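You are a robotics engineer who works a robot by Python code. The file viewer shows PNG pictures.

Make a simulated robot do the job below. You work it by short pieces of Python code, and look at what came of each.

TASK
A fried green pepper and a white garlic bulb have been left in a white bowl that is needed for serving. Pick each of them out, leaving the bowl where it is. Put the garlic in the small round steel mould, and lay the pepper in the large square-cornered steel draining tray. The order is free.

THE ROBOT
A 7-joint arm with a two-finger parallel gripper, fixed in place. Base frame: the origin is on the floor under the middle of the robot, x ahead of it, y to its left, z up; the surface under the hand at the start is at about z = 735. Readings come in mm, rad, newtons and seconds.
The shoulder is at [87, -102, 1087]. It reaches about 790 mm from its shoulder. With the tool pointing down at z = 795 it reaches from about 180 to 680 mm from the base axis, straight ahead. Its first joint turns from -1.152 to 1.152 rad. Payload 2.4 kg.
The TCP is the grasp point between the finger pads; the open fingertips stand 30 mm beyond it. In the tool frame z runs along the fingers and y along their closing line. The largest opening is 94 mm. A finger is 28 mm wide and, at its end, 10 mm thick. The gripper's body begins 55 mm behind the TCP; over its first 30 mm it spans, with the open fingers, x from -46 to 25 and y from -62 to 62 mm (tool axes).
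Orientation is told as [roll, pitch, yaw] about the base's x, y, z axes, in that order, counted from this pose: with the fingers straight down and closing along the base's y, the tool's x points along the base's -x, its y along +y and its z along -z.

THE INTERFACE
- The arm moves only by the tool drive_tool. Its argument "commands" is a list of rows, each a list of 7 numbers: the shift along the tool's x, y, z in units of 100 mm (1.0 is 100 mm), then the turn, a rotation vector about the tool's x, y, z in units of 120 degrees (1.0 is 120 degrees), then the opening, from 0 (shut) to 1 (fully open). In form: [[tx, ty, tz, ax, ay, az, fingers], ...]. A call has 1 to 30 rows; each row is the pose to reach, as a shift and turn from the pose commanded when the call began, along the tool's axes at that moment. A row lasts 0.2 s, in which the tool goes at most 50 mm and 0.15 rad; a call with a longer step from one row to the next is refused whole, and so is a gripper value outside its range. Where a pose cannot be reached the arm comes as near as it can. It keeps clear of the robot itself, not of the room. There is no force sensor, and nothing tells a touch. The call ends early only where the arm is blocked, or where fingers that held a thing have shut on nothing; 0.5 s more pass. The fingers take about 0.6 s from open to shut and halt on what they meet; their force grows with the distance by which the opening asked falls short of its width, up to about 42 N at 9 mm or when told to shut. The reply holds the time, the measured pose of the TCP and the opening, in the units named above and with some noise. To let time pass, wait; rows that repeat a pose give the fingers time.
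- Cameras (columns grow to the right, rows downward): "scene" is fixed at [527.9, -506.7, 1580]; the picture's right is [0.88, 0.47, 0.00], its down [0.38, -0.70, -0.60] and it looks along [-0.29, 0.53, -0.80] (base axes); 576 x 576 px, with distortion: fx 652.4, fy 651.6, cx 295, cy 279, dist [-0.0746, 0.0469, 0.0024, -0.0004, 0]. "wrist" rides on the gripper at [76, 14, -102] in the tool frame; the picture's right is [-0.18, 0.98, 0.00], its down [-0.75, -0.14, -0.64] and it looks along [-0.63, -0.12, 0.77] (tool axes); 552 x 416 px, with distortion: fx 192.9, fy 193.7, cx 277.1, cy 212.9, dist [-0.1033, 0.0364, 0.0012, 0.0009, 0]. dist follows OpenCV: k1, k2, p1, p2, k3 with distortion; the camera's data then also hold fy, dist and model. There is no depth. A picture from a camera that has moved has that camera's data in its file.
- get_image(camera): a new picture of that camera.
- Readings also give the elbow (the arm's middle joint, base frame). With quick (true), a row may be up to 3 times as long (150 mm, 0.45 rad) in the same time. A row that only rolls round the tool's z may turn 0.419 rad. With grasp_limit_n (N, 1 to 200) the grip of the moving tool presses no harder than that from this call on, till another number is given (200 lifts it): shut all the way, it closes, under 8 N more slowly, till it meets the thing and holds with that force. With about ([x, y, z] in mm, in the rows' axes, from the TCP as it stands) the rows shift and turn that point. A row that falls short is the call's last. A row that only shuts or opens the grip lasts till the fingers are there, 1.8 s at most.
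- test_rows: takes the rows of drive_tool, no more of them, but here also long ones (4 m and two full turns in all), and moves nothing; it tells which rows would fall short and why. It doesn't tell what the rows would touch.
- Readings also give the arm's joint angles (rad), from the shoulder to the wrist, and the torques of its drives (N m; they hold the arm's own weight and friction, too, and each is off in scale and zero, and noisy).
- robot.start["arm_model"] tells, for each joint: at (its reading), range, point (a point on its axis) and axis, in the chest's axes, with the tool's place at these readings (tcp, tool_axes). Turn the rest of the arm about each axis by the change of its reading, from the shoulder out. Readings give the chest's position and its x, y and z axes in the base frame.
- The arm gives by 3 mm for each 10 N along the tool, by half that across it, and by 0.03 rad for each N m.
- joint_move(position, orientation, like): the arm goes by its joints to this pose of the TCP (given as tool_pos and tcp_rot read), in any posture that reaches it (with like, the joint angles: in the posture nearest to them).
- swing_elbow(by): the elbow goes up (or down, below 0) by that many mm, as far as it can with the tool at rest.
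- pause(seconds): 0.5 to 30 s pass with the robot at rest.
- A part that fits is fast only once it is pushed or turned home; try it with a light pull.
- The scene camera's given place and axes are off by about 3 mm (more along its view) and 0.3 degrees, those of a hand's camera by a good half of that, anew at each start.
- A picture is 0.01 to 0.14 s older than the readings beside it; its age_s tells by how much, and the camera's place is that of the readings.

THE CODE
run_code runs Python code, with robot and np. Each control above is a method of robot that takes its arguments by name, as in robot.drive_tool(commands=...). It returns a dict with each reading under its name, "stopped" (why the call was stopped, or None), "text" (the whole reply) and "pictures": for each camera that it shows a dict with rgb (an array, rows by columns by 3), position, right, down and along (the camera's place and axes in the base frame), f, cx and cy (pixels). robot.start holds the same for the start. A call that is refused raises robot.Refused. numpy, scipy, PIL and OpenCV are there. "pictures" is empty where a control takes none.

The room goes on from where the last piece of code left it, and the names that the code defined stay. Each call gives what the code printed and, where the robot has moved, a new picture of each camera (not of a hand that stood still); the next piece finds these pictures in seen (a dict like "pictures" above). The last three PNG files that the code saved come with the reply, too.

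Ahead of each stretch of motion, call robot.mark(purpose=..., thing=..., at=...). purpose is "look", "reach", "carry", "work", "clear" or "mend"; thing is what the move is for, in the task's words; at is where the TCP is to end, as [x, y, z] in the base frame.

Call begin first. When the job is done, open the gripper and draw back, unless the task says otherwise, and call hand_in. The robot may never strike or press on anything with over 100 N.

Request:
begin()

```text
The code runs in /workdir/runs/start0.
clock: 0.0
tool_pos: [269.2, -339.8, 1047.2]
tcp_rot: [0.002, 0.0, 0.0]
gripper_width: 94.1
joint angles: [0.862, 0.054, 0.183, 2.103, 0.0, 0.855, -0.916]
joint torques: [0.12, -0.1, -6.14, -3.33, 0.02, 0.0, 0.0]
elbow: [135.9, -166.6, 1403.2]
chest position: [0.3, 0.4, 1119.7]
chest axes: [[1.0, 0.0, 0.0], [0.0, 1.0, 0.0], [0.0, 0.0, 1.0]]
at 0 s; pictures: scene, wrist
```

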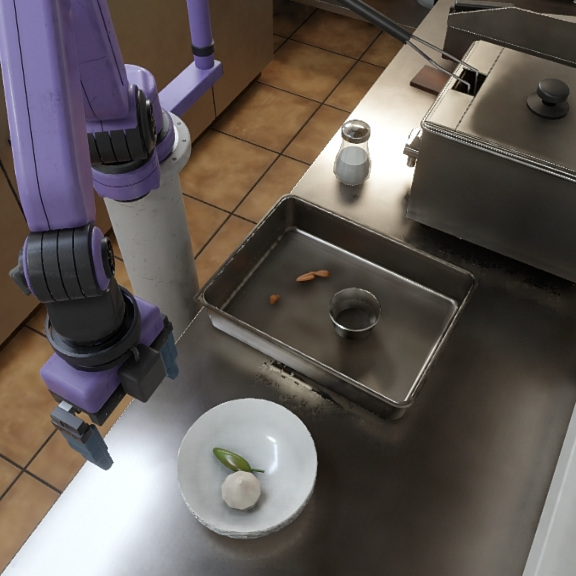

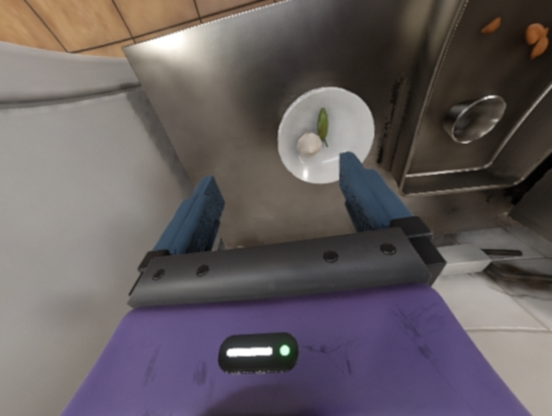

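```python
import cv2, json
from PIL import Image
print(robot.start.keys())
print(robot.start['arm_model'])
for k,p in robot.start['pictures'].items():
    print(k,{a:b for a,b in p.items() if a!='rgb'})
S0=robot.start['pictures']['scene'];W0=robot.start['pictures']['wrist']
def crop(p,x0,y0,x1,y1,s,name,grid=True):
    im=p['rgb'] if isinstance(p,dict) else p
    c=cv2.resize(np.ascontiguousarray(im[y0:y1,x0:x1]),None,fx=s,fy=s,interpolation=cv2.INTER_CUBIC)
    if grid:
        st=10 if s>=6 else 20
        for x in range((x0//st+1)*st,x1,st):
            X=int((x-x0+.5)*s); cv2.line(c,(X,0),(X,8),(255,255,0),1); cv2.putText(c,str(x),(X-12,20),0,.35,(255,255,0),1)
        for y in range((y0//st+1)*st,y1,st):
            Y=int((y-y0+.5)*s); cv2.line(c,(0,Y),(8,Y),(255,255,0),1); cv2.putText(c,str(y),(10,Y+4),0,.35,(255,255,0),1)
    Image.fromarray(c).save(name)
    return c
crop(S0,165,385,330,550,6,'a.png');crop(S0,185,185,490,430,3,'b.png');crop(W0,265,10,552,200,4,'c.png');
```

```text
dict_keys(['stopped', 'text', 'clock', 'tool_pos', 'tcp_rot', 'gripper_width', 'joint angles', 'joint torques', 'elbow', 'chest position', 'chest axes', 'pictures', 'arm_model'])
{'at': [0.86272, 0.05393, 0.18326, 2.10312, -0.00017, 0.85521, -0.91665], 'range': [[-1.11701, 1.11701], [-2.25147, 2.25147], [-1.46608, 2.05949], [0.03491, 2.56563], [-2.86234, 2.86234], [-2.00713, 2.00713], [-3.00197, 3.00197]], 'point': [[0.0, 0.0, -113.0], [87.1, -101.8, -33.0], [87.1, -101.8, 0.0], [135.3, -164.6, 281.5], [185.4, -229.9, 245.0], [269.3, -339.4, 125.1], [269.3, -339.4, 62.1]], 'axis': [[0.0, 0.0, -1.0], [0.0, 0.0, -1.0], [0.7936, 0.6085, 0.0], [0.7936, 0.6085, 0.0], [0.4592, -0.5988, -0.6562], [0.7935, 0.6085, -0.0001], [-0.0001, 0.0, -1.0]], 'slides': [False, False, False, False, False,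 False, False], 'tcp': [269.3, -339.4, -72.9], 'tool_axes': [[-1.0, -0.0001, 0.0001], [-0.0001, 1.0, 0.0], [-0.0001, 0.0, -1.0]]}
scene {'position': array([ 527.9, -506.7, 1580. ]), 'right': array([0.8816, 0.4719, 0.    ]), 'down': array([ 0.3758, -0.702 , -0.6049]), 'along': array([-0.2855,  0.5333, -0.7963]), 'f': 652.4, 'cx': 295.0, 'cy': 279.0, 'fy': 651.6, 'dist': array([-0.0746,  0.0469,  0.0024, -0.0004,  0.    ]), 'model': 'radial', 'age_s': 0.017}
wrist {'position': array([ 193. , -325.9, 1147.7]), 'right': array([ 1.817e-01,  9.833e-01, -3.000e-04]), 'down': array([ 0.7531, -0.139 ,  0.6431]), 'along': array([ 0.6324, -0.1171, -0.7658]), 'f': 192.9, 'cx': 277.1, 'cy': 212.9, 'fy': 193.7, 'dist': array([-0.1033,  0.0364,  0.0012,  0.0009,  0.    ]), 'model': 'radial', 'age_s': 0.028}
at 0 s; pictures: a.png, b.png, c.png
```

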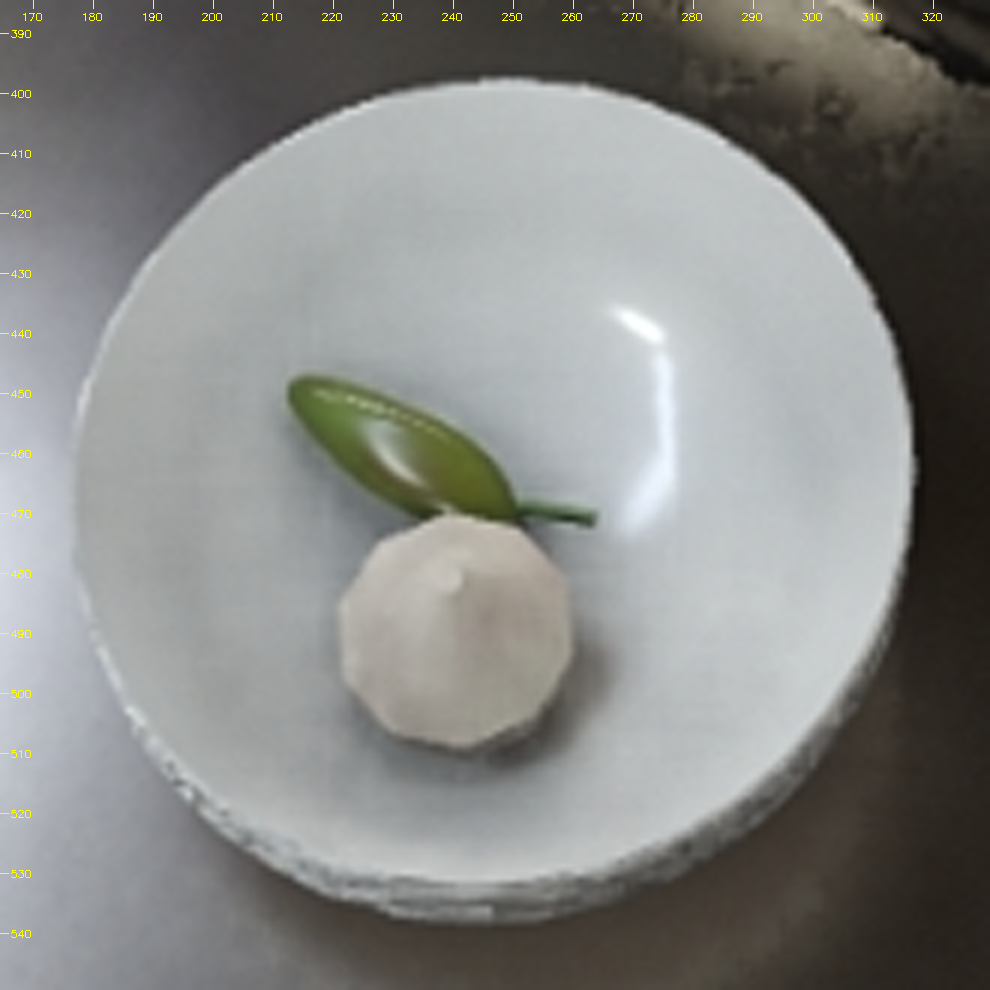

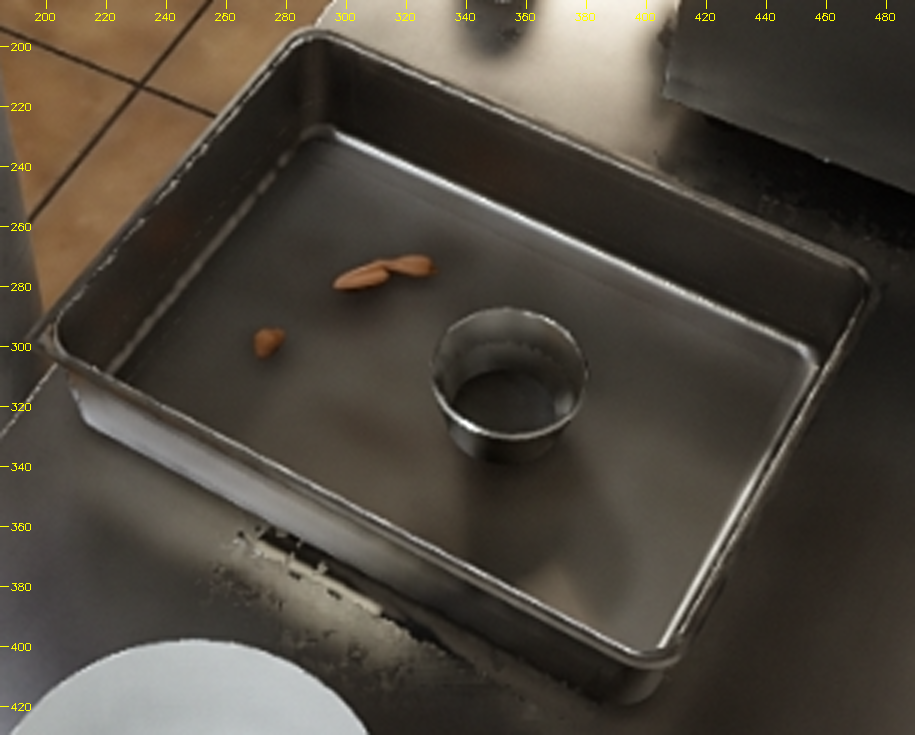

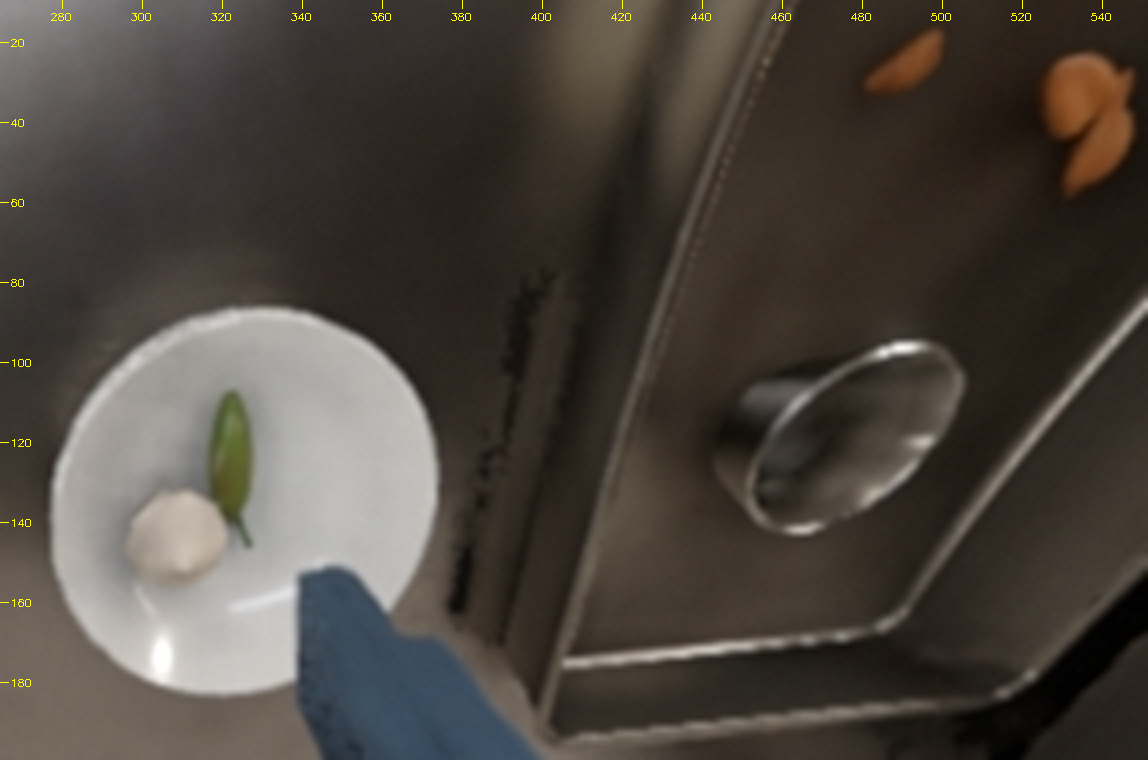

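```python
from scipy.optimize import least_squares
from scipy.spatial.transform import Rotation as Rot
def KK(p): return np.array([[p['f'],0,p['cx']],[0,p['fy'],p['cy']],[0,0,1.]])
def RR(p):
    R=np.array([p['right'],p['down'],p['along']]);u,s,vt=np.linalg.svd(R);return u@vt
def ray(p,uv):
    n=cv2.undistortPointsIter(np.array(uv,float).reshape(-1,1,2),KK(p),np.array(p['dist']),None,None,(3,100,1e-9)).reshape(-1,2)
    d=np.c_[n,np.ones(len(n))]@RR(p); d/=np.linalg.norm(d,axis=1)[:,None]
    return d if np.ndim(uv)>1 else d[0]
def proj(p,X):
    X=np.atleast_2d(np.array(X,float)); c=(X-p['position'])@RR(p).T
    return cv2.projectPoints(c,np.zeros(3),np.zeros(3),KK(p),np.array(p['dist']))[0].reshape(-1,2)
def onz(p,uv,z):
    d=ray(p,uv); return p['position']+d*((z-p['position'][2])/d[...,2])[...,None]
def tri(*obs):
    A=np.zeros((3,3));b=np.zeros(3)
    for p,uv in obs:
        d=ray(p,uv);M=np.eye(3)-np.outer(d,d);A+=M;b+=M@p['position']
    X=np.linalg.solve(A,b)
    return X.round(1),[np.linalg.norm(np.cross(X-p['position'],ray(p,uv))).round(1) for p,uv in obs]
print('garlic',tri((S0,(240.5,489.5)),(W0,(309,143.5))))
print('garlic tip',tri((S0,(239.5,480.5)),(W0,(310.5,150))))
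print('pep tip',tri((S0,(213.5,449)),(W0,(322.7,107.5))))
print('stem end',tri((S0,(263.5,471)),(W0,(327,146))))
print('stem base',tri((S0,(250.5,469.5)),(W0,(323.5,139))))
print('pep mid',tri((S0,(233,460)),(W0,(322.3,124))))
def circfit(obs,c0):
    def f(c):
        return np.concatenate([np.linalg.norm(onz(p,np.array(uv,float),c[2])[:,:2]-c[:2],axis=1)-c[3] for p,uv in obs])
    r=least_squares(f,c0);return r.x.round(1),r.fun.round(1)
A=lambda pts,x0,y0,s:np.array(pts)/s+[x0-.5,y0-.5]
print('bowl',circfit([(S0,A([(510,78),(915,460),(74,480),(480,885),(200,205),(800,195),(800,735),(180,760)],165,385,6)),(W0,A([(260,307),(438,480),(52,520),(220,694),(120,368),(390,362),(100,648)],265,10,4))],[430,-300,790,85]))
print('mould',circfit([(S0,A([(508,308),(587,372),(432,372),(510,437),(455,325),(565,328),(565,417),(455,418)],185,185,3)),(W0,A([(910,343),(963,385),(800,532),(751,485),(800,402),(900,482)],265,10,4))],[430,-50,790,35]))
print('tray corner near',tri((S0,A([(672,662)],185,185,3)[0]),(W0,A([(548,738)],265,10,4)[0])))
print('tray corner far',tri((S0,A([(872,275)],185,185,3)[0]),(W0,A([(1015,692)],265,10,4)[0])))
print('tray floor far',tri((S0,A([(808,352)],185,185,3)[0]),(W0,A([(895,622)],265,10,4)[0])))
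print('crumb',tri((S0,A([(268,342)],185,185,3)[0]),(W0,A([(908,65)],265,10,4)[0])))
```

```text
garlic (array([ 336.3, -290.7,  777.7]), [np.float64(1.3), np.float64(1.3)])
garlic tip (array([ 336.9, -291.2,  809.4]), [np.float64(0.4), np.float64(0.4)])
pep tip (array([ 276.4, -260. ,  772.7]), [np.float64(1.2), np.float64(1.2)])
stem end (array([ 348.8, -255.3,  774.3]), [np.float64(1.3), np.float64(1.3)])
stem base (array([ 333.3, -261.6,  774.7]), [np.float64(1.2), np.float64(1.2)])
pep mid (array([ 305.9, -261.1,  770.8]), [np.float64(0.4), np.float64(0.4)])
bowl (array([ 329. , -262.5,  799.9,   87.3]), array([-0.7,  0.1, -0.6,  0.3, -0.9, -0.7, -1.2, -0.3,  1.3,  1.2, -0.8,
        0.9,  1. , -0.3,  0.5]))
mould (array([344.1,  23.6, 780.5,  39. ]), array([-1.5, -0.3, -0.5,  1.4, -1.7, -0.2, -0.3,  1.6,  1.9,  1.4, -0.4,
       -1.8, -0.7,  1.1]))
tray corner near (array([477.5, -94.1, 797.8]), [np.float64(2.0), np.float64(2.0)])
tray corner far (array([485.5, 148.6, 804.6]), [np.float64(2.5), np.float64(2.5)])
tray floor far (array([469.1, 133.1, 745.4]), [np.float64(2.3), np.float64(2.3)])
crumb (array([216.5,   4.5, 743.7]), [np.float64(0.8), np.float64(0.8)])
at 0 s; pictures: none, as the robot has not moved
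```

```python
def avg(cam,n=6):
    ps=[robot.get_image(camera=cam)['pictures'][cam] for i in range(n)]
    p=dict(ps[-1]); p['rgb']=np.mean([q['rgb'].astype(float) for q in ps],0).round().astype(np.uint8)
    for k in ['position','right','down','along']: p[k]=np.mean([q[k] for q in ps],0)
    return p
S0=avg('scene',4);W0=avg('wrist',4)
crop(S0,30,310,200,480,6,'a.png')
im=S0['rgb'].astype(float); im=np.clip((im-140)*3.5,0,255).astype(np.uint8)
crop(im,165,385,330,550,6,'b.png')
im=np.clip(255*(S0['rgb']/255.)**.6,0,255).astype(np.uint8)
crop(im,315,275,395,350,12,'c.png');
tcp=np.array([269.3,-339.4,1047])
for sy in (-47,-57,47,57):
    print(sy,proj(S0,[tcp+[dx,sy,-30] for dx in (-14,0,14)]).round(1).tolist(),proj(W0,[tcp+[dx,sy,-30] for dx in (-14,0,14)]).round(1).tolist())
```

```text
-47 [[94.0, 447.3], [106.2, 454.3], [118.5, 461.4]] [[214.8, 175.6], [221.1, 190.5], [227.0, 204.0]]
-57 [[87.1, 456.4], [99.3, 463.6], [111.8, 470.8]] [[202.9, 177.8], [209.8, 192.5], [216.1, 205.7]]
47 [[153.7, 368.0], [165.4, 373.9], [177.2, 379.9]] [[338.9, 154.4], [338.8, 171.6], [338.5, 187.1]]
57 [[159.6, 360.2], [171.2, 366.0], [183.0, 372.0]] [[352.9, 152.3], [352.0, 169.7], [351.0, 185.3]]
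at 0 s; pictures: a.png, b.png, c.png
```

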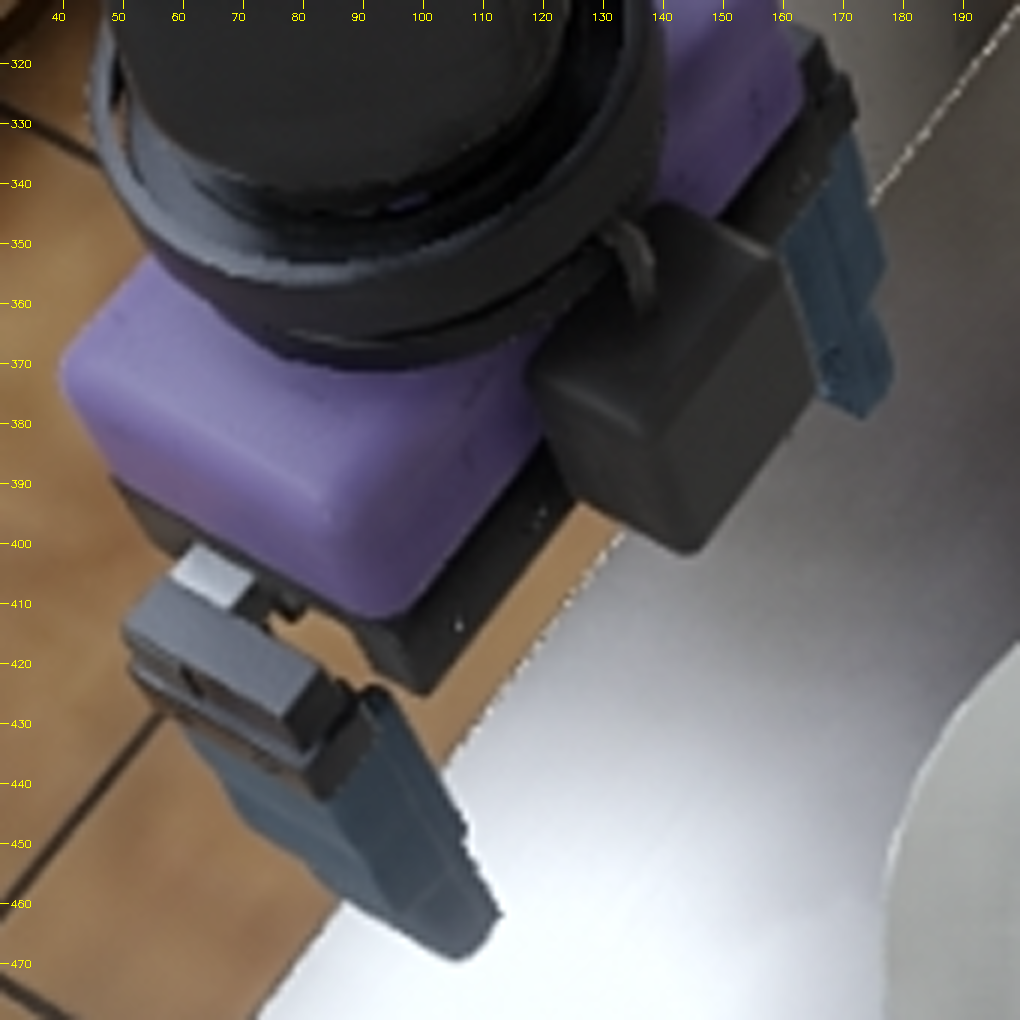

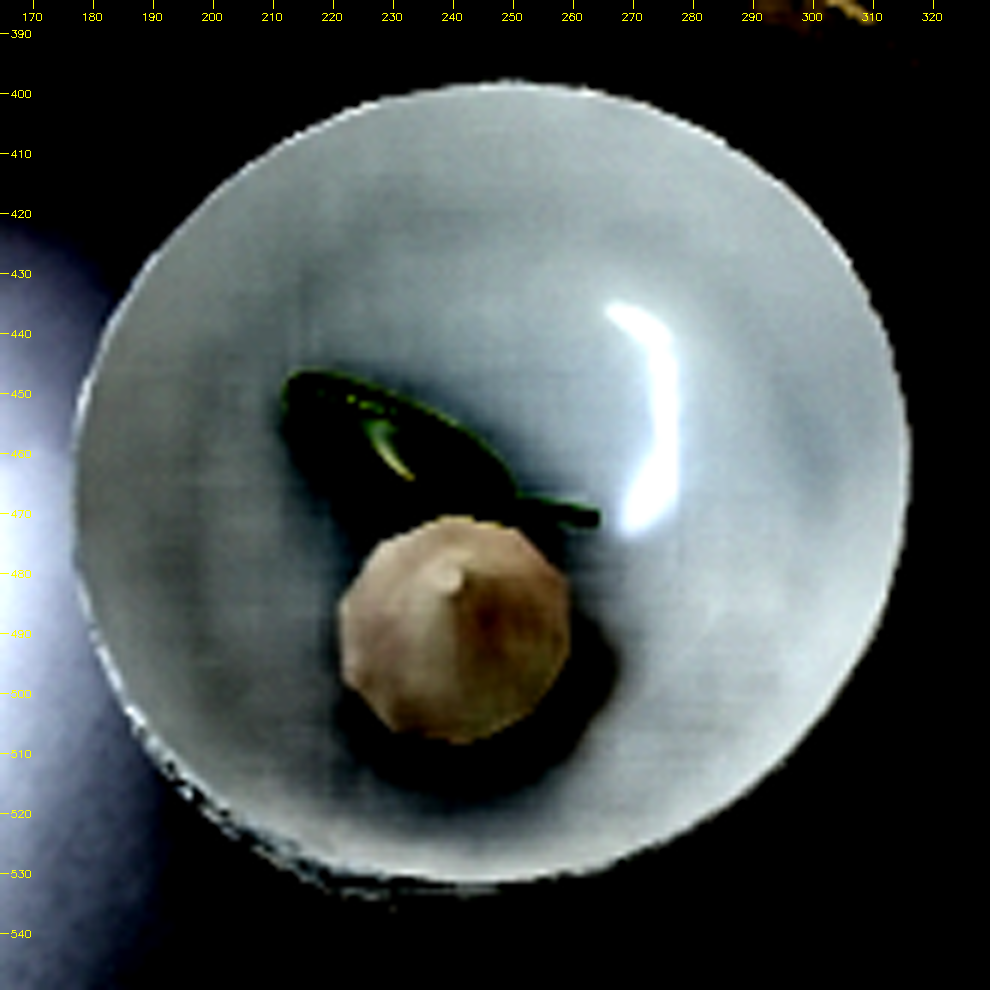

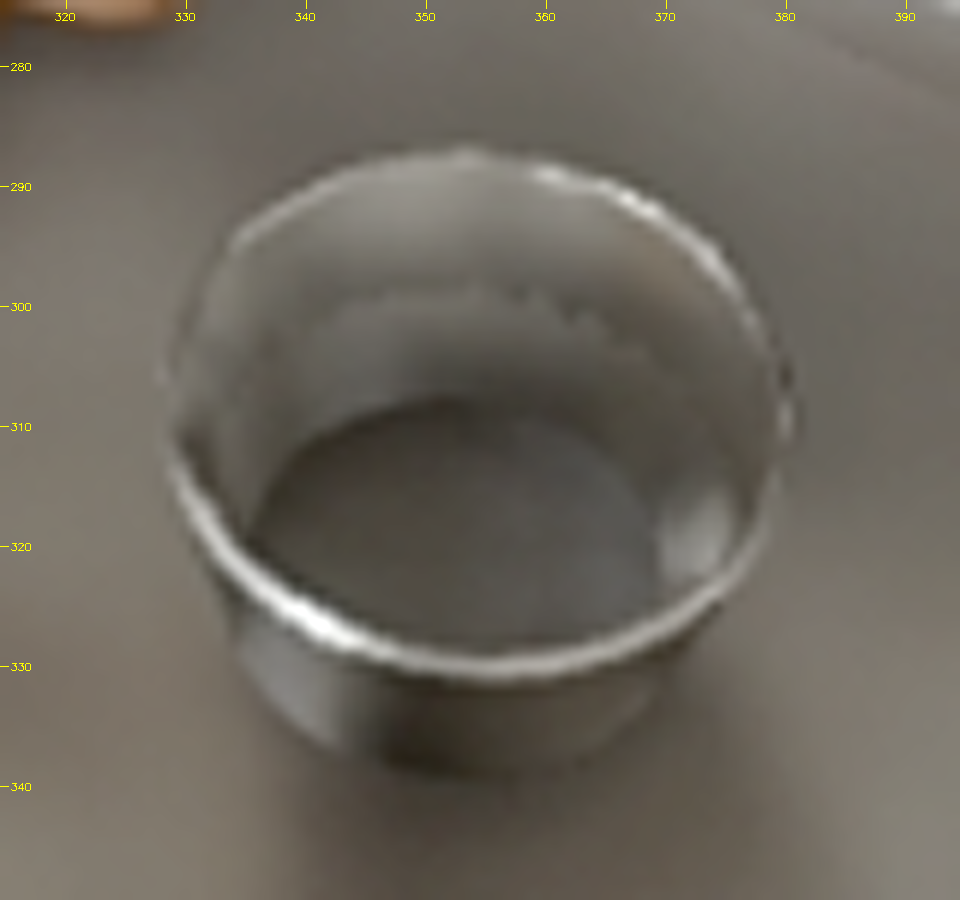

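```python
from scipy.spatial.transform import Slerp
from scipy.interpolate import CubicSpline
R0=np.diag([-1.,1,-1])
def RT(roll=0,pitch=0,yaw=0): return Rot.from_euler('xyz',[roll,pitch,yaw],degrees=True).as_matrix()@R0
CP=np.array([269.3,-339.4,1047.1]);CR=R0.copy();CG=94.
def rows_of(poses):
    return [list((CR.T@(p-CP))/100)+list(Rot.from_matrix(CR.T@R).as_rotvec()/np.radians(120))+[float(np.clip(g/94,0,1))] for p,R,g in poses]
def show(r):
    print({k:r[k] for k in ['stopped','clock','tool_pos','tcp_rot','gripper_width','joint angles','joint torques']})
def run(poses,**kw):
    global CP,CR,CG,last
    rows=[[float(x) for x in r] for r in rows_of(poses)]
    last=robot.drive_tool(commands=rows,**kw)
    CP,CR,CG=np.array(poses[-1][0],float),poses[-1][1],poses[-1][2]
    print('cmd',CP.round(1),Rot.from_matrix(CR@R0).as_euler('xyz').round(3));show(last);return last
def path(ctrl,R=None,g=None,vmax=40,wmax=.135,rs=(0,1),gs=(0,1),nmin=2):
    # Bezier through control points, eased in and out
    R=CR if R is None else R; g=CG if g is None else g
    P=np.array([CP]+[np.array(c,float) for c in ctrl])
    from scipy.special import comb
    u=np.linspace(0,1,400);n=len(P)-1
    B=sum(comb(n,i)*(u**i*(1-u)**(n-i))[:,None]*P[i] for i in range(n+1))
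    L=np.r_[0,np.cumsum(np.linalg.norm(np.diff(B,axis=0),axis=1))];L=L/L[-1]
    sl=Slerp([0,1],Rot.from_matrix([CR,R]))
    for N in range(nmin,31):
        t=(np.arange(N)+.5)/N; v=np.minimum(1,np.minimum(t,1-t)/.25); s=np.cumsum(v)/v.sum(); s[-1]=1
        fr=lambda a,ab:float(np.clip((a-ab[0])/(ab[1]-ab[0]),0,1))
        ps=[(np.array([np.interp(a,L,B[:,k]) for k in range(3)]),sl(fr(a,rs)).as_matrix(),CG+(g-CG)*fr(a,gs)) for a in s]
        q=[(CP,CR,CG)]+ps
        if all(np.linalg.norm(a[0]-b[0])<=vmax and Rot.from_matrix(a[1].T@b[1]).magnitude()<=wmax for a,b in zip(q,q[1:])): return ps
    raise Exception('too long')
def test(ps): print(robot.test_rows(commands=[[float(x) for x in r] for r in rows_of(ps)])['text'])
ps=path([[335,-293,1000],[340,-290,875]],RT(yaw=-76),70,rs=(0,1),gs=(.2,.7))
print(len(ps));test(ps)
robot.mark(purpose='reach',thing='white garlic bulb',at=[340,-290,875])
r=run(ps)
```

```text
14
every row is in reach
cmd [ 340. -290.  875.] [ 0.     0.    -1.326]
{'stopped': None, 'clock': 3.2, 'tool_pos': [340.5, -290.1, 874.6], 'tcp_rot': [-0.001, 0.004, -1.33], 'gripper_width': 69.8, 'joint angles': [0.517, 0.267, 0.721, 2.117, 0.0, 0.307, 0.545], 'joint torques': [-0.05, 0.15, -8.21, -1.78, 0.04, -0.01, 0.02]}
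at 3 s; pictures: scene, wrist
```

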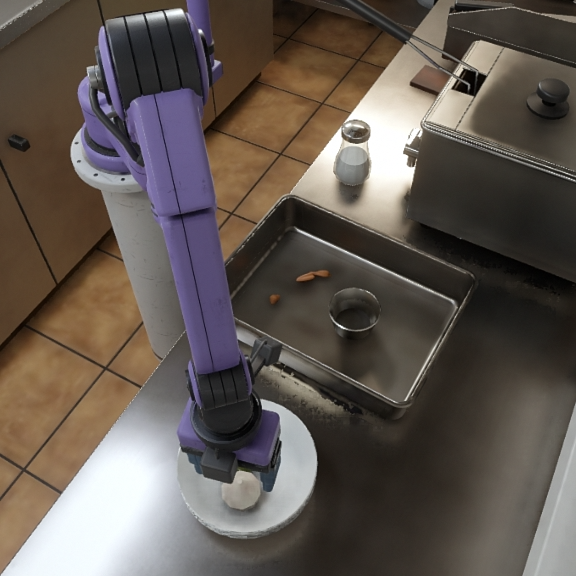

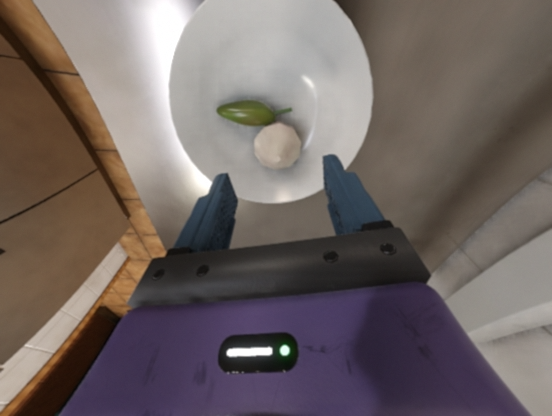

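```python
W1=avg('wrist',4);S1=avg('scene',4)
crop(W1,205,80,325,180,8,'a.png');crop(W0,285,95,345,165,14,'b.png');crop(W1,150,0,390,220,4,'c.png');
```

```text
at 3 s; pictures: a.png, b.png, c.png
```

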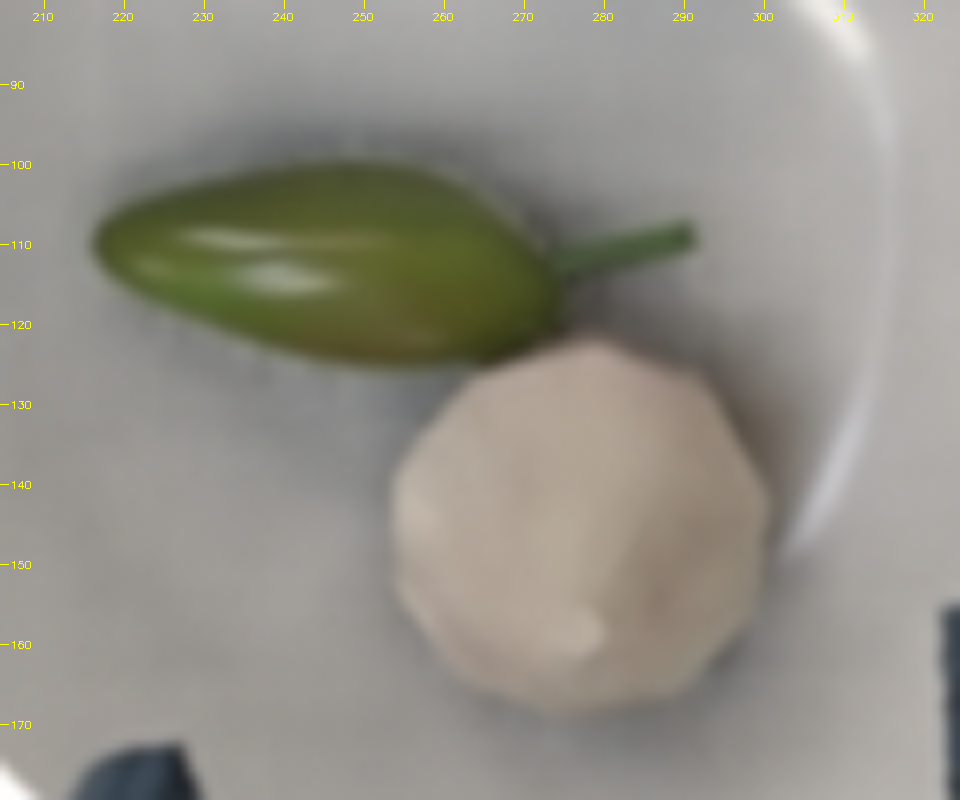

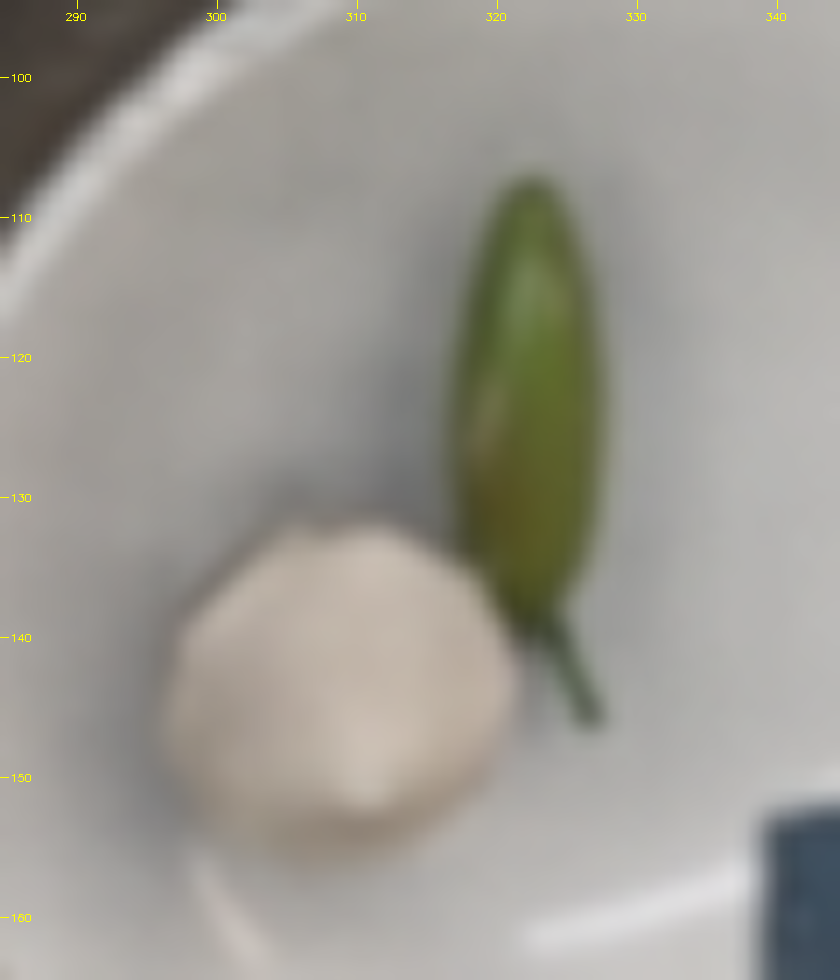

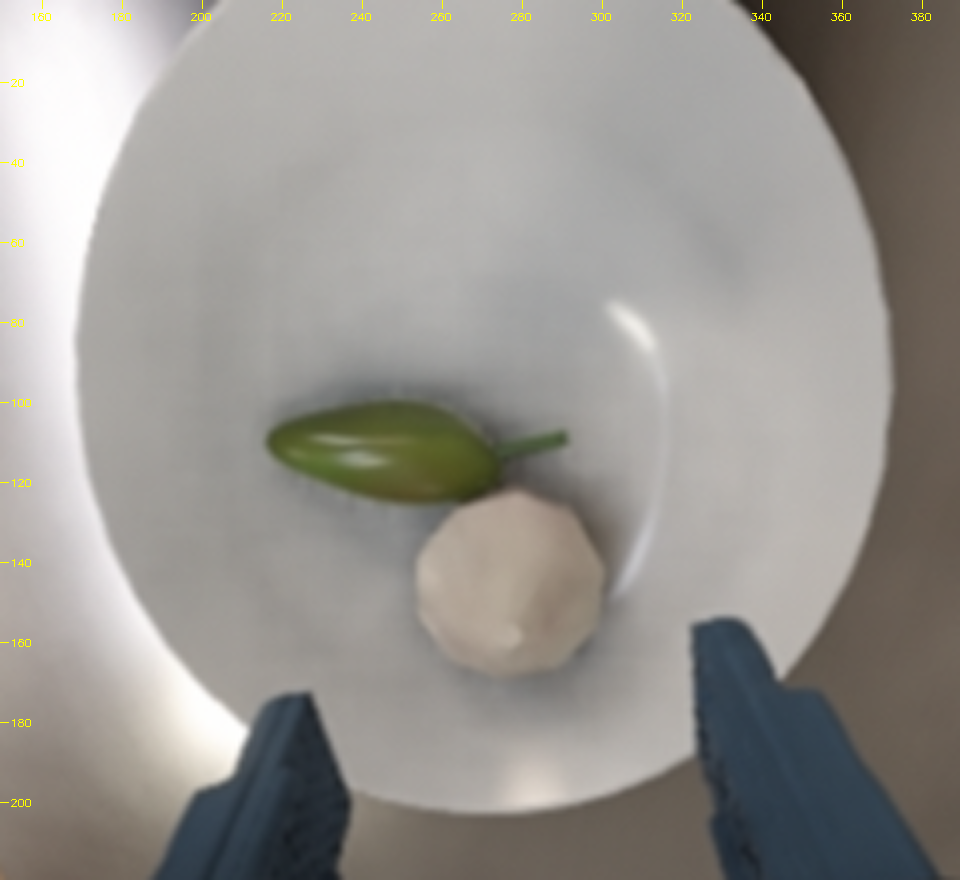

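```python
F={'garlic':((240.5,489.5),(308.8,144),(276.8,145.3)),'gtip':((239.5,480.8),(310.6,150.7),(277,158.5)),'ptip':((213.8,449),(322.5,108),(217.3,110)),'stemend':((263.5,470.8),(326.8,146),(291,108.8)),'stembase':((250.5,469.5),(323.7,138.5),(274,112.5))}
for k,(s,w0,w1) in F.items():
    X,e=tri((W0,w0),(W1,w1));print(k,X,e,'scene resid',(np.array(s)-proj(S0,X)[0]).round(1),tri((S0,s),(W1,w1)),tri((S0,s),(W0,w0),(W1,w1)))
bS=A([(510,78),(915,460),(74,480),(480,885),(200,205),(800,195),(800,735),(180,760)],165,385,6)
bW0=A([(260,307),(438,480),(52,520),(220,694),(120,368),(390,362),(100,648)],265,10,4)
bW1=A([(222,0),(735,0),(76,350),(892,380),(490,813),(120,590),(830,605),(640,785),(120,140),(830,130)],150,0,4)
print(circfit([(W0,bW0),(W1,bW1)],[330,-262,790,87]))
print(circfit([(S0,bS),(W0,bW0),(W1,bW1)],[330,-262,790,87]))
go=A([(595,340),(700,378),(768,500),(755,610),(680,692),(570,714),(465,688),(398,590),(392,485),(470,378)],205,80,8)
print(onz(W1,go,770).round(1))
```

```text
garlic [ 339.2 -289.6  774. ] [np.float64(0.1), np.float64(0.1)] scene resid [-3.4 -0.5] (array([ 337.3, -290.4,  774.5]), [np.float64(2.2), np.float64(2.2)]) (array([ 337.7, -290.1,  776. ]), [np.float64(2.6), np.float64(0.7), np.float64(1.9)])
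gtip [ 339.7 -290.5  806.3] [np.float64(0.0), np.float64(0.0)] scene resid [-2.7 -1. ] (array([ 338.1, -290.7,  807.2]), [np.float64(1.7), np.float64(1.7)]) (array([ 338.4, -290.7,  808.1]), [np.float64(1.9), np.float64(0.5), np.float64(1.6)])
ptip [ 278.1 -258.2  768.9] [np.float64(0.5), np.float64(0.5)] scene resid [-2.5  0.2] (array([ 275.4, -258.8,  765. ]), [np.float64(1.2), np.float64(1.2)]) (array([ 277.2, -258.9,  769.3]), [np.float64(2.1), np.float64(1.1), np.float64(1.3)])
stemend [ 351.3 -253.4  768.9] [np.float64(0.0), np.float64(0.0)] scene resid [-3.2 -0.6] (array([ 349.4, -254.2,  770.6]), [np.float64(2.1), np.float64(2.1)]) (array([ 349.7, -254.2,  771.8]), [np.float64(2.3), np.float64(0.4), np.float64(1.9)])
stembase [ 335.  -258.4  767.7] [np.float64(0.5), np.float64(0.5)] scene resid [-3.3  0.3] (array([ 332.8, -259.4,  765.8]), [np.float64(2.0), np.float64(2.0)]) (array([ 333.7, -259.4,  769.2]), [np.float64(2.6), np.float64(1.1), np.float64(1.8)])
(array([ 331.1, -261.1,  796.6,   89.3]), array([ 0.8, -0.6, -1.1, -0.9,  0.8, -1.5, -0.5, -0.4,  1. , -1.1,  0.8,
       -0.4,  1.7, -0.4,  0.9, -0.1,  0.8]))
(array([ 330.1, -261.5,  799.2,   88. ]), array([-1.3, -1.8,  0.3, -0.2, -0.4, -2.3, -2.7,  0.2,  1.6,  0.1, -0.3,
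       -0.2,  1.6, -0.8,  0.3,  0.1,  2.5, -1.7,  2.3, -1.3,  0.4,  0.5,
        0.7, -0.1,  2.4]))
[[ 340.1 -266.5  770. ]
 [ 354.  -270.5  770. ]
 [ 364.8 -285.9  770. ]
 [ 365.  -301.8  770. ]
 [ 355.6 -315.1  770. ]
 [ 339.7 -319.5  770. ]
 [ 324.2 -316.2  770. ]
 [ 314.6 -301.6  770. ]
 [ 313.9 -286.7  770. ]
 [ 324.2 -272.1  770. ]]
at 3 s; pictures: none, as the robot has not moved
```

```python
robot.mark(purpose='reach',thing='white garlic bulb',at=[339.2,-290,797.5])
ps=path([[339.2,-290,797.5]],None,60,vmax=22,gs=(0,.6))
ps.append((ps[-1][0],ps[-1][1],0))
r=run(ps,grasp_limit_n=15)
```

```text
cmd [ 339.2 -290.   797.5] [ 0.     0.    -1.326]
{'stopped': None, 'clock': 6.1, 'tool_pos': [337.7, -289.6, 797.8], 'tcp_rot': [-0.002, -0.004, -1.331], 'gripper_width': 48.4, 'joint angles': [0.513, 0.276, 0.979, 2.042, -0.028, 0.119, 0.569], 'joint torques': [-0.43, -0.45, -7.25, -1.22, -0.02, -0.46, 0.08]}
at 6 s; pictures: scene, wrist
```

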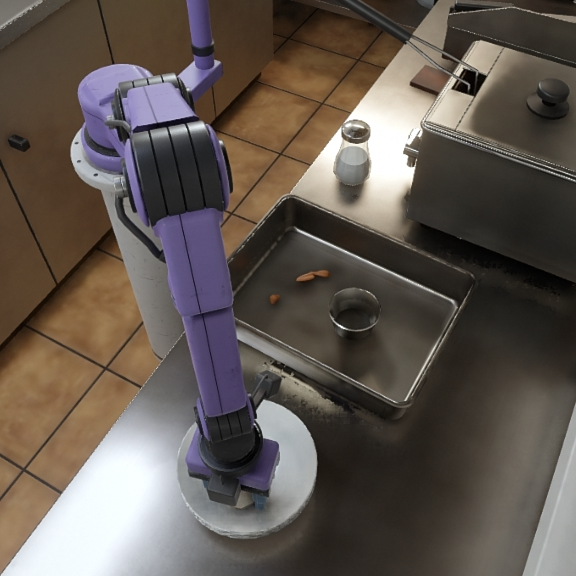

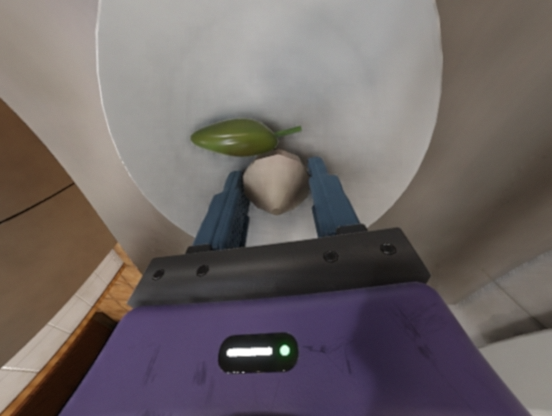

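```python
W2=avg('wrist',4);crop(W2,180,105,350,235,6,'a.png');
```

```text
at 6 s; pictures: a.png
```

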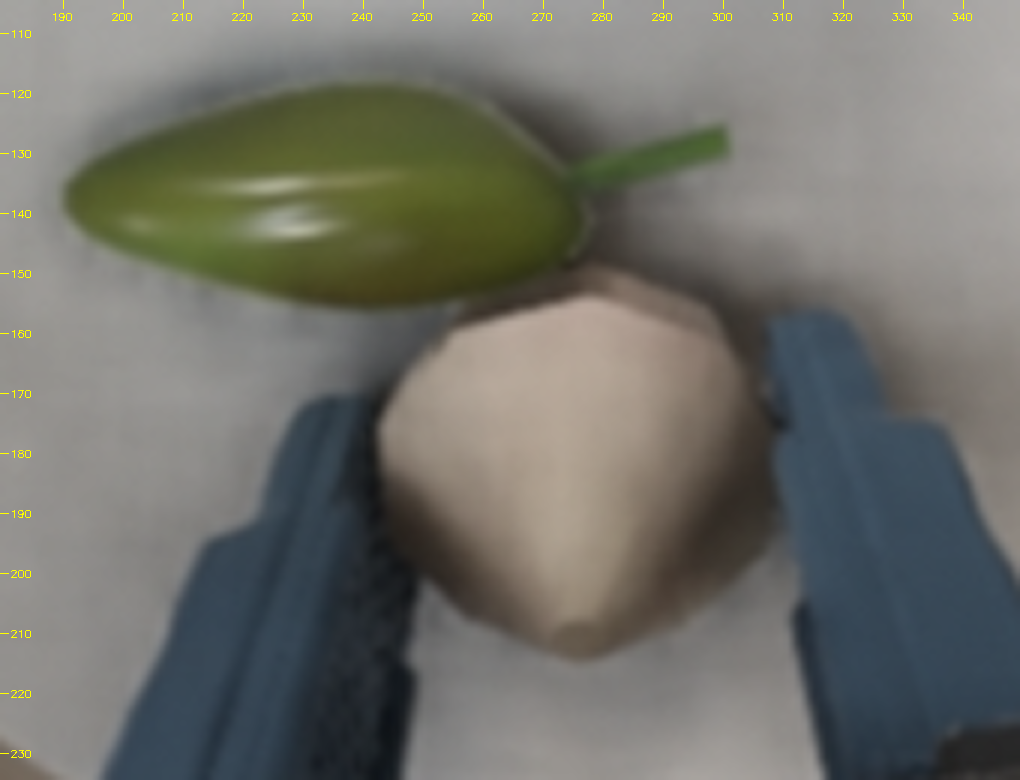

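```python
CG=0
ps=path([[339,-290,930],[339,-290,950],[347,24,950],[347,24,850]],None,0,vmax=38)
print(len(ps),np.array([p[0] for p in ps]).round(0).tolist());test(ps)
robot.mark(purpose='carry',thing='white garlic bulb',at=[347,24,850])
r=run(ps)
W3=avg('wrist',4);S3=avg('scene',4)
gam=lambda p,g=.7:np.clip(255*(p['rgb']/255.)**g,0,255).astype(np.uint8)
crop(gam(W3),210,95,350,225,7,'a.png');crop(gam(S3),305,235,410,350,8,'b.png');
```

```text
16 [[339.0, -290.0, 802.0], [339.0, -290.0, 816.0], [339.0, -289.0, 839.0], [339.0, -284.0, 870.0], [340.0, -267.0, 902.0], [340.0, -235.0, 920.0], [341.0, -200.0, 928.0], [342.0, -163.0, 931.0], [343.0, -127.0, 929.0], [344.0, -91.0, 924.0], [345.0, -55.0, 916.0], [346.0, -21.0, 903.0], [347.0, 6.0, 886.0], [347.0, 20.0, 868.0], [347.0, 24.0, 855.0], [347.0, 24.0, 850.0]]
every row is in reach
cmd [347.  24. 850.] [ 0.     0.    -1.326]
{'stopped': None, 'clock': 9.6, 'tool_pos': [346.6, 25.3, 849.8], 'tcp_rot': [0.003, -0.002, -1.326], 'gripper_width': 48.4, 'joint angles': [-0.192, 0.194, 0.738, 2.505, 0.028, -0.103, 1.3], 'joint torques': [-0.01, 0.15, -6.82, -0.3, -0.03, 0.03, 0.06]}
at 10 s; pictures: scene, wrist, a.png, b.png
```

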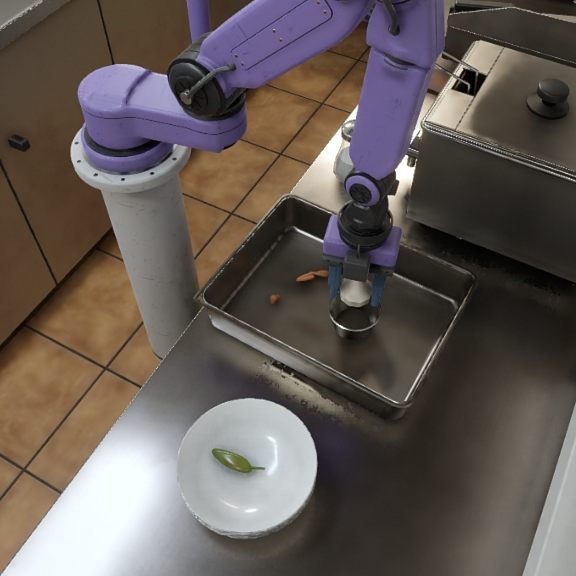

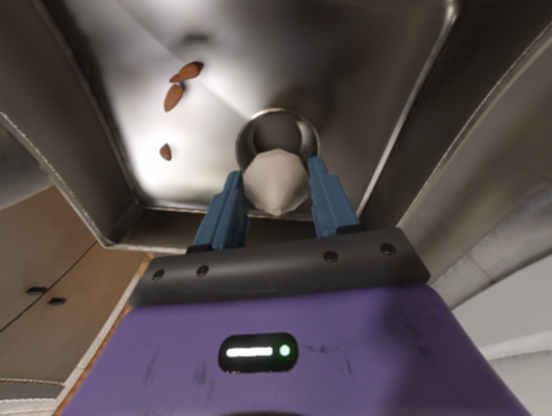

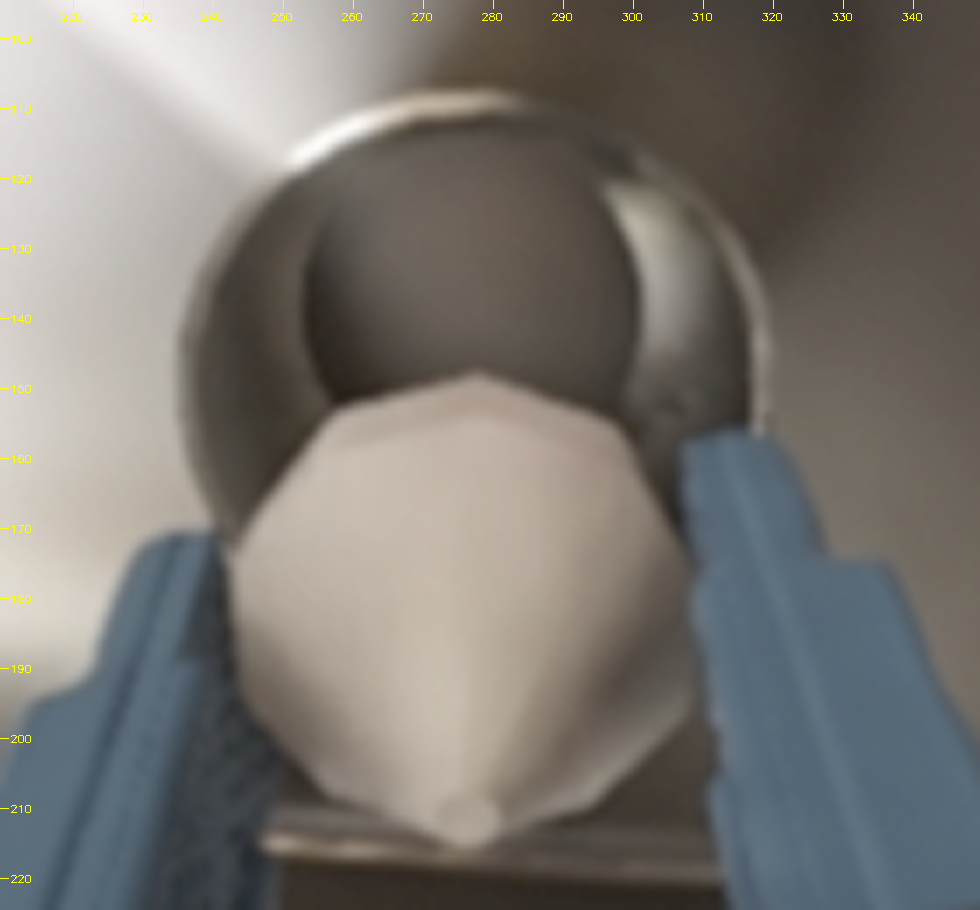

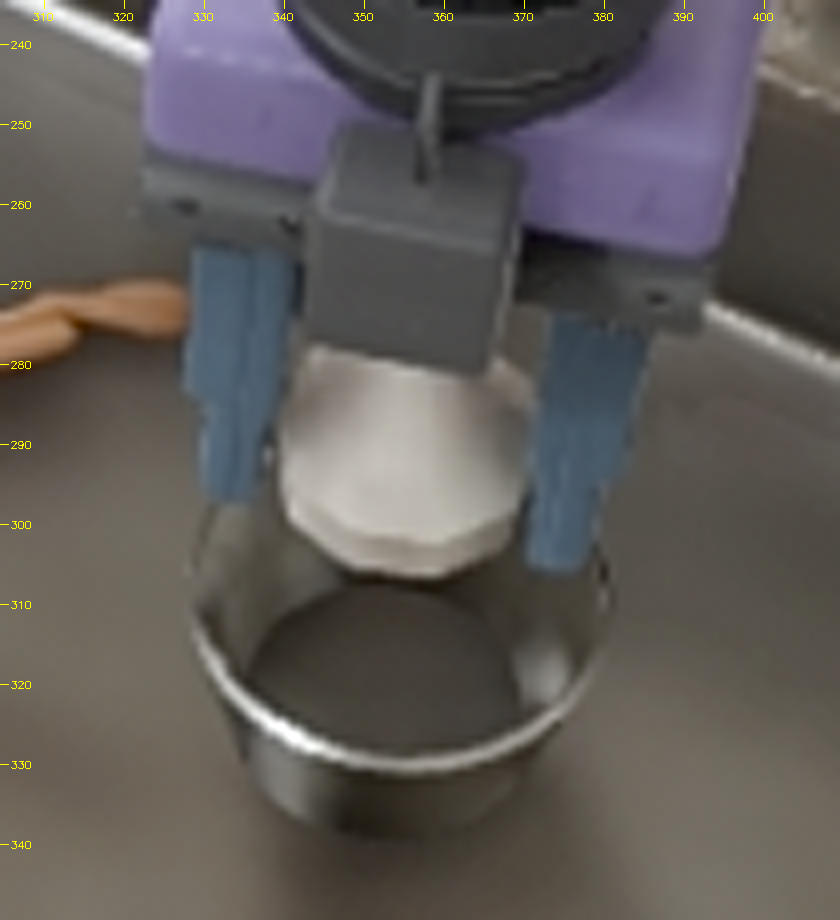

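```python
# scene offset from the fingertips
Rm=Rot.from_euler('xyz',last['tcp_rot']).as_matrix()@R0;P=np.array(last['tool_pos'])
print(proj(S3,[P+Rm@[-14,y,30] for y in(-34,-25,25,34)]).round(1),'seen',A([(203,500),(255,503),(528,567),(585,572)],305,235,8))
print(proj(W3,[P+Rm@[14,y,30] for y in(-34,-25,25,34)]).round(1))
mS=A([(470,157),(548,174),(645,208),(735,285),(786,415),(738,570),(620,648),(490,668),(315,622),(225,553),(180,475),(240,238),(350,178)],315,275,12)
mW3=A([(295,160),(360,122),(470,100),(640,162),(730,240),(763,340),(759,420),(186,360),(200,480),(215,255)],210,95,7)
mW0=A([(910,346),(961,385),(800,530),(752,485),(800,402),(900,482)],265,10,4)
for off in ([3,0],[4,0],[4,1]):
    print(off,circfit([(S0,mS+off),(W3,mW3)],[347,24,780,38]))
print(circfit([(W0,mW0),(W3,mW3)],[347,24,780,38]))
fS=A([(250,530),(300,450),(370,412),(460,397),(570,420),(640,485),(660,560)],315,275,12)
fW=A([(305,300),(335,395),(318,230),(640,300),(627,385),(605,195)],210,95,7)
print('floor',circfit([(S0,fS+[3.5,0]),(W3,fW)],[347,24,740,28]))
print('crumb',tri((S0,(274+3.5,298.7)),(W3,(166,152))),tri((W0,A([(908,65)],265,10,4)[0]),(W3,(166,152))))
```

```text
[[333.2 294.7]
 [339.3 295.9]
 [373.7 302.8]
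 [379.9 304. ]] seen [[329.875 297.   ]
 [336.375 297.375]
 [370.5   305.375]
 [377.625 306.   ]]
[[230.8 171.1]
 [242.1 169. ]
 [308.7 157.2]
 [321.2 155.1]]
[3, 0] (array([346.6,  28. , 773.9,  39. ]), array([-0.1, -0.9,  0.1,  0.5,  0.6,  1.1,  0.5, -0.2, -0.8, -0.7, -1. ,
       -1. , -1.1,  0.5,  0.4, -0. , -1.5,  0. , -0.1, -0.3,  1.1,  2. ,
        0.8]))
[4, 0] (array([347.3,  28.3, 774.2,  39. ]), array([-0.2, -0.8,  0.5,  1.1,  1.4,  1.8,  1. ,  0. , -1. , -1.1, -1.6,
       -1.7, -1.5,  0.7,  0.4, -0.2, -2. , -0.6, -0.8, -1. ,  1.6,  2.7,
        1.3]))
[4, 1] (array([347.4,  27.9, 772.3,  39.1]), array([-0.4, -0.9,  0.4,  1.1,  1.5,  1.9,  1. , -0. , -1.1, -1.3, -1.9,
       -1.9, -1.8,  0.8,  0.5, -0.2, -2.1, -0.6, -0.7, -0.9,  2. ,  3.2,
        1.5]))
(array([345.4,  28.4, 776.8,  39. ]), array([ 0.8, -0.2, -0.8, -0.5,  0.6,  0.5, -0.2,  0. ,  0.1, -0.9,  0.8,
        0.6,  0.1, -0.6,  0.1, -0.4]))
floor (array([347. ,  29. , 737.6,  26.7]), array([-0.8, -1.3, -1.6, -0.7,  1.4,  1.6,  0.7,  1.1,  1. ,  1.2, -1.6,
        0.2, -1.1]))
crumb (array([218.7,   9.5, 739.4]), [np.float64(1.9), np.float64(1.9)]) (array([216.4,   9.3, 739. ]), [np.float64(0.1), np.float64(0.1)])
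at 10 s; pictures: none, as the robot has not moved
```

```python
robot.mark(purpose='carry',thing='white garlic bulb',at=[346.2,28,809])
r=run(path([[346.2,28,809]],None,0,vmax=16))
print(r['tool_pos'])
crop(gam(avg('scene',3)),305,245,410,350,8,'b.png');crop(gam(avg('wrist',3)),205,100,355,235,6,'a.png');
```

```text
cmd [346.2  28.  809. ] [ 0.     0.    -1.326]
{'stopped': None, 'clock': 10.7, 'tool_pos': [345.8, 27.4, 809.4], 'tcp_rot': [0.002, -0.002, -1.33], 'gripper_width': 48.4, 'joint angles': [-0.206, 0.201, 0.918, 2.442, 0.012, -0.222, 1.323], 'joint torques': [-0.13, 0.26, -5.58, 0.78, -0.04, 0.02, 0.07]}
[345.8, 27.4, 809.4]
at 11 s; pictures: scene, wrist, b.png, a.png
```

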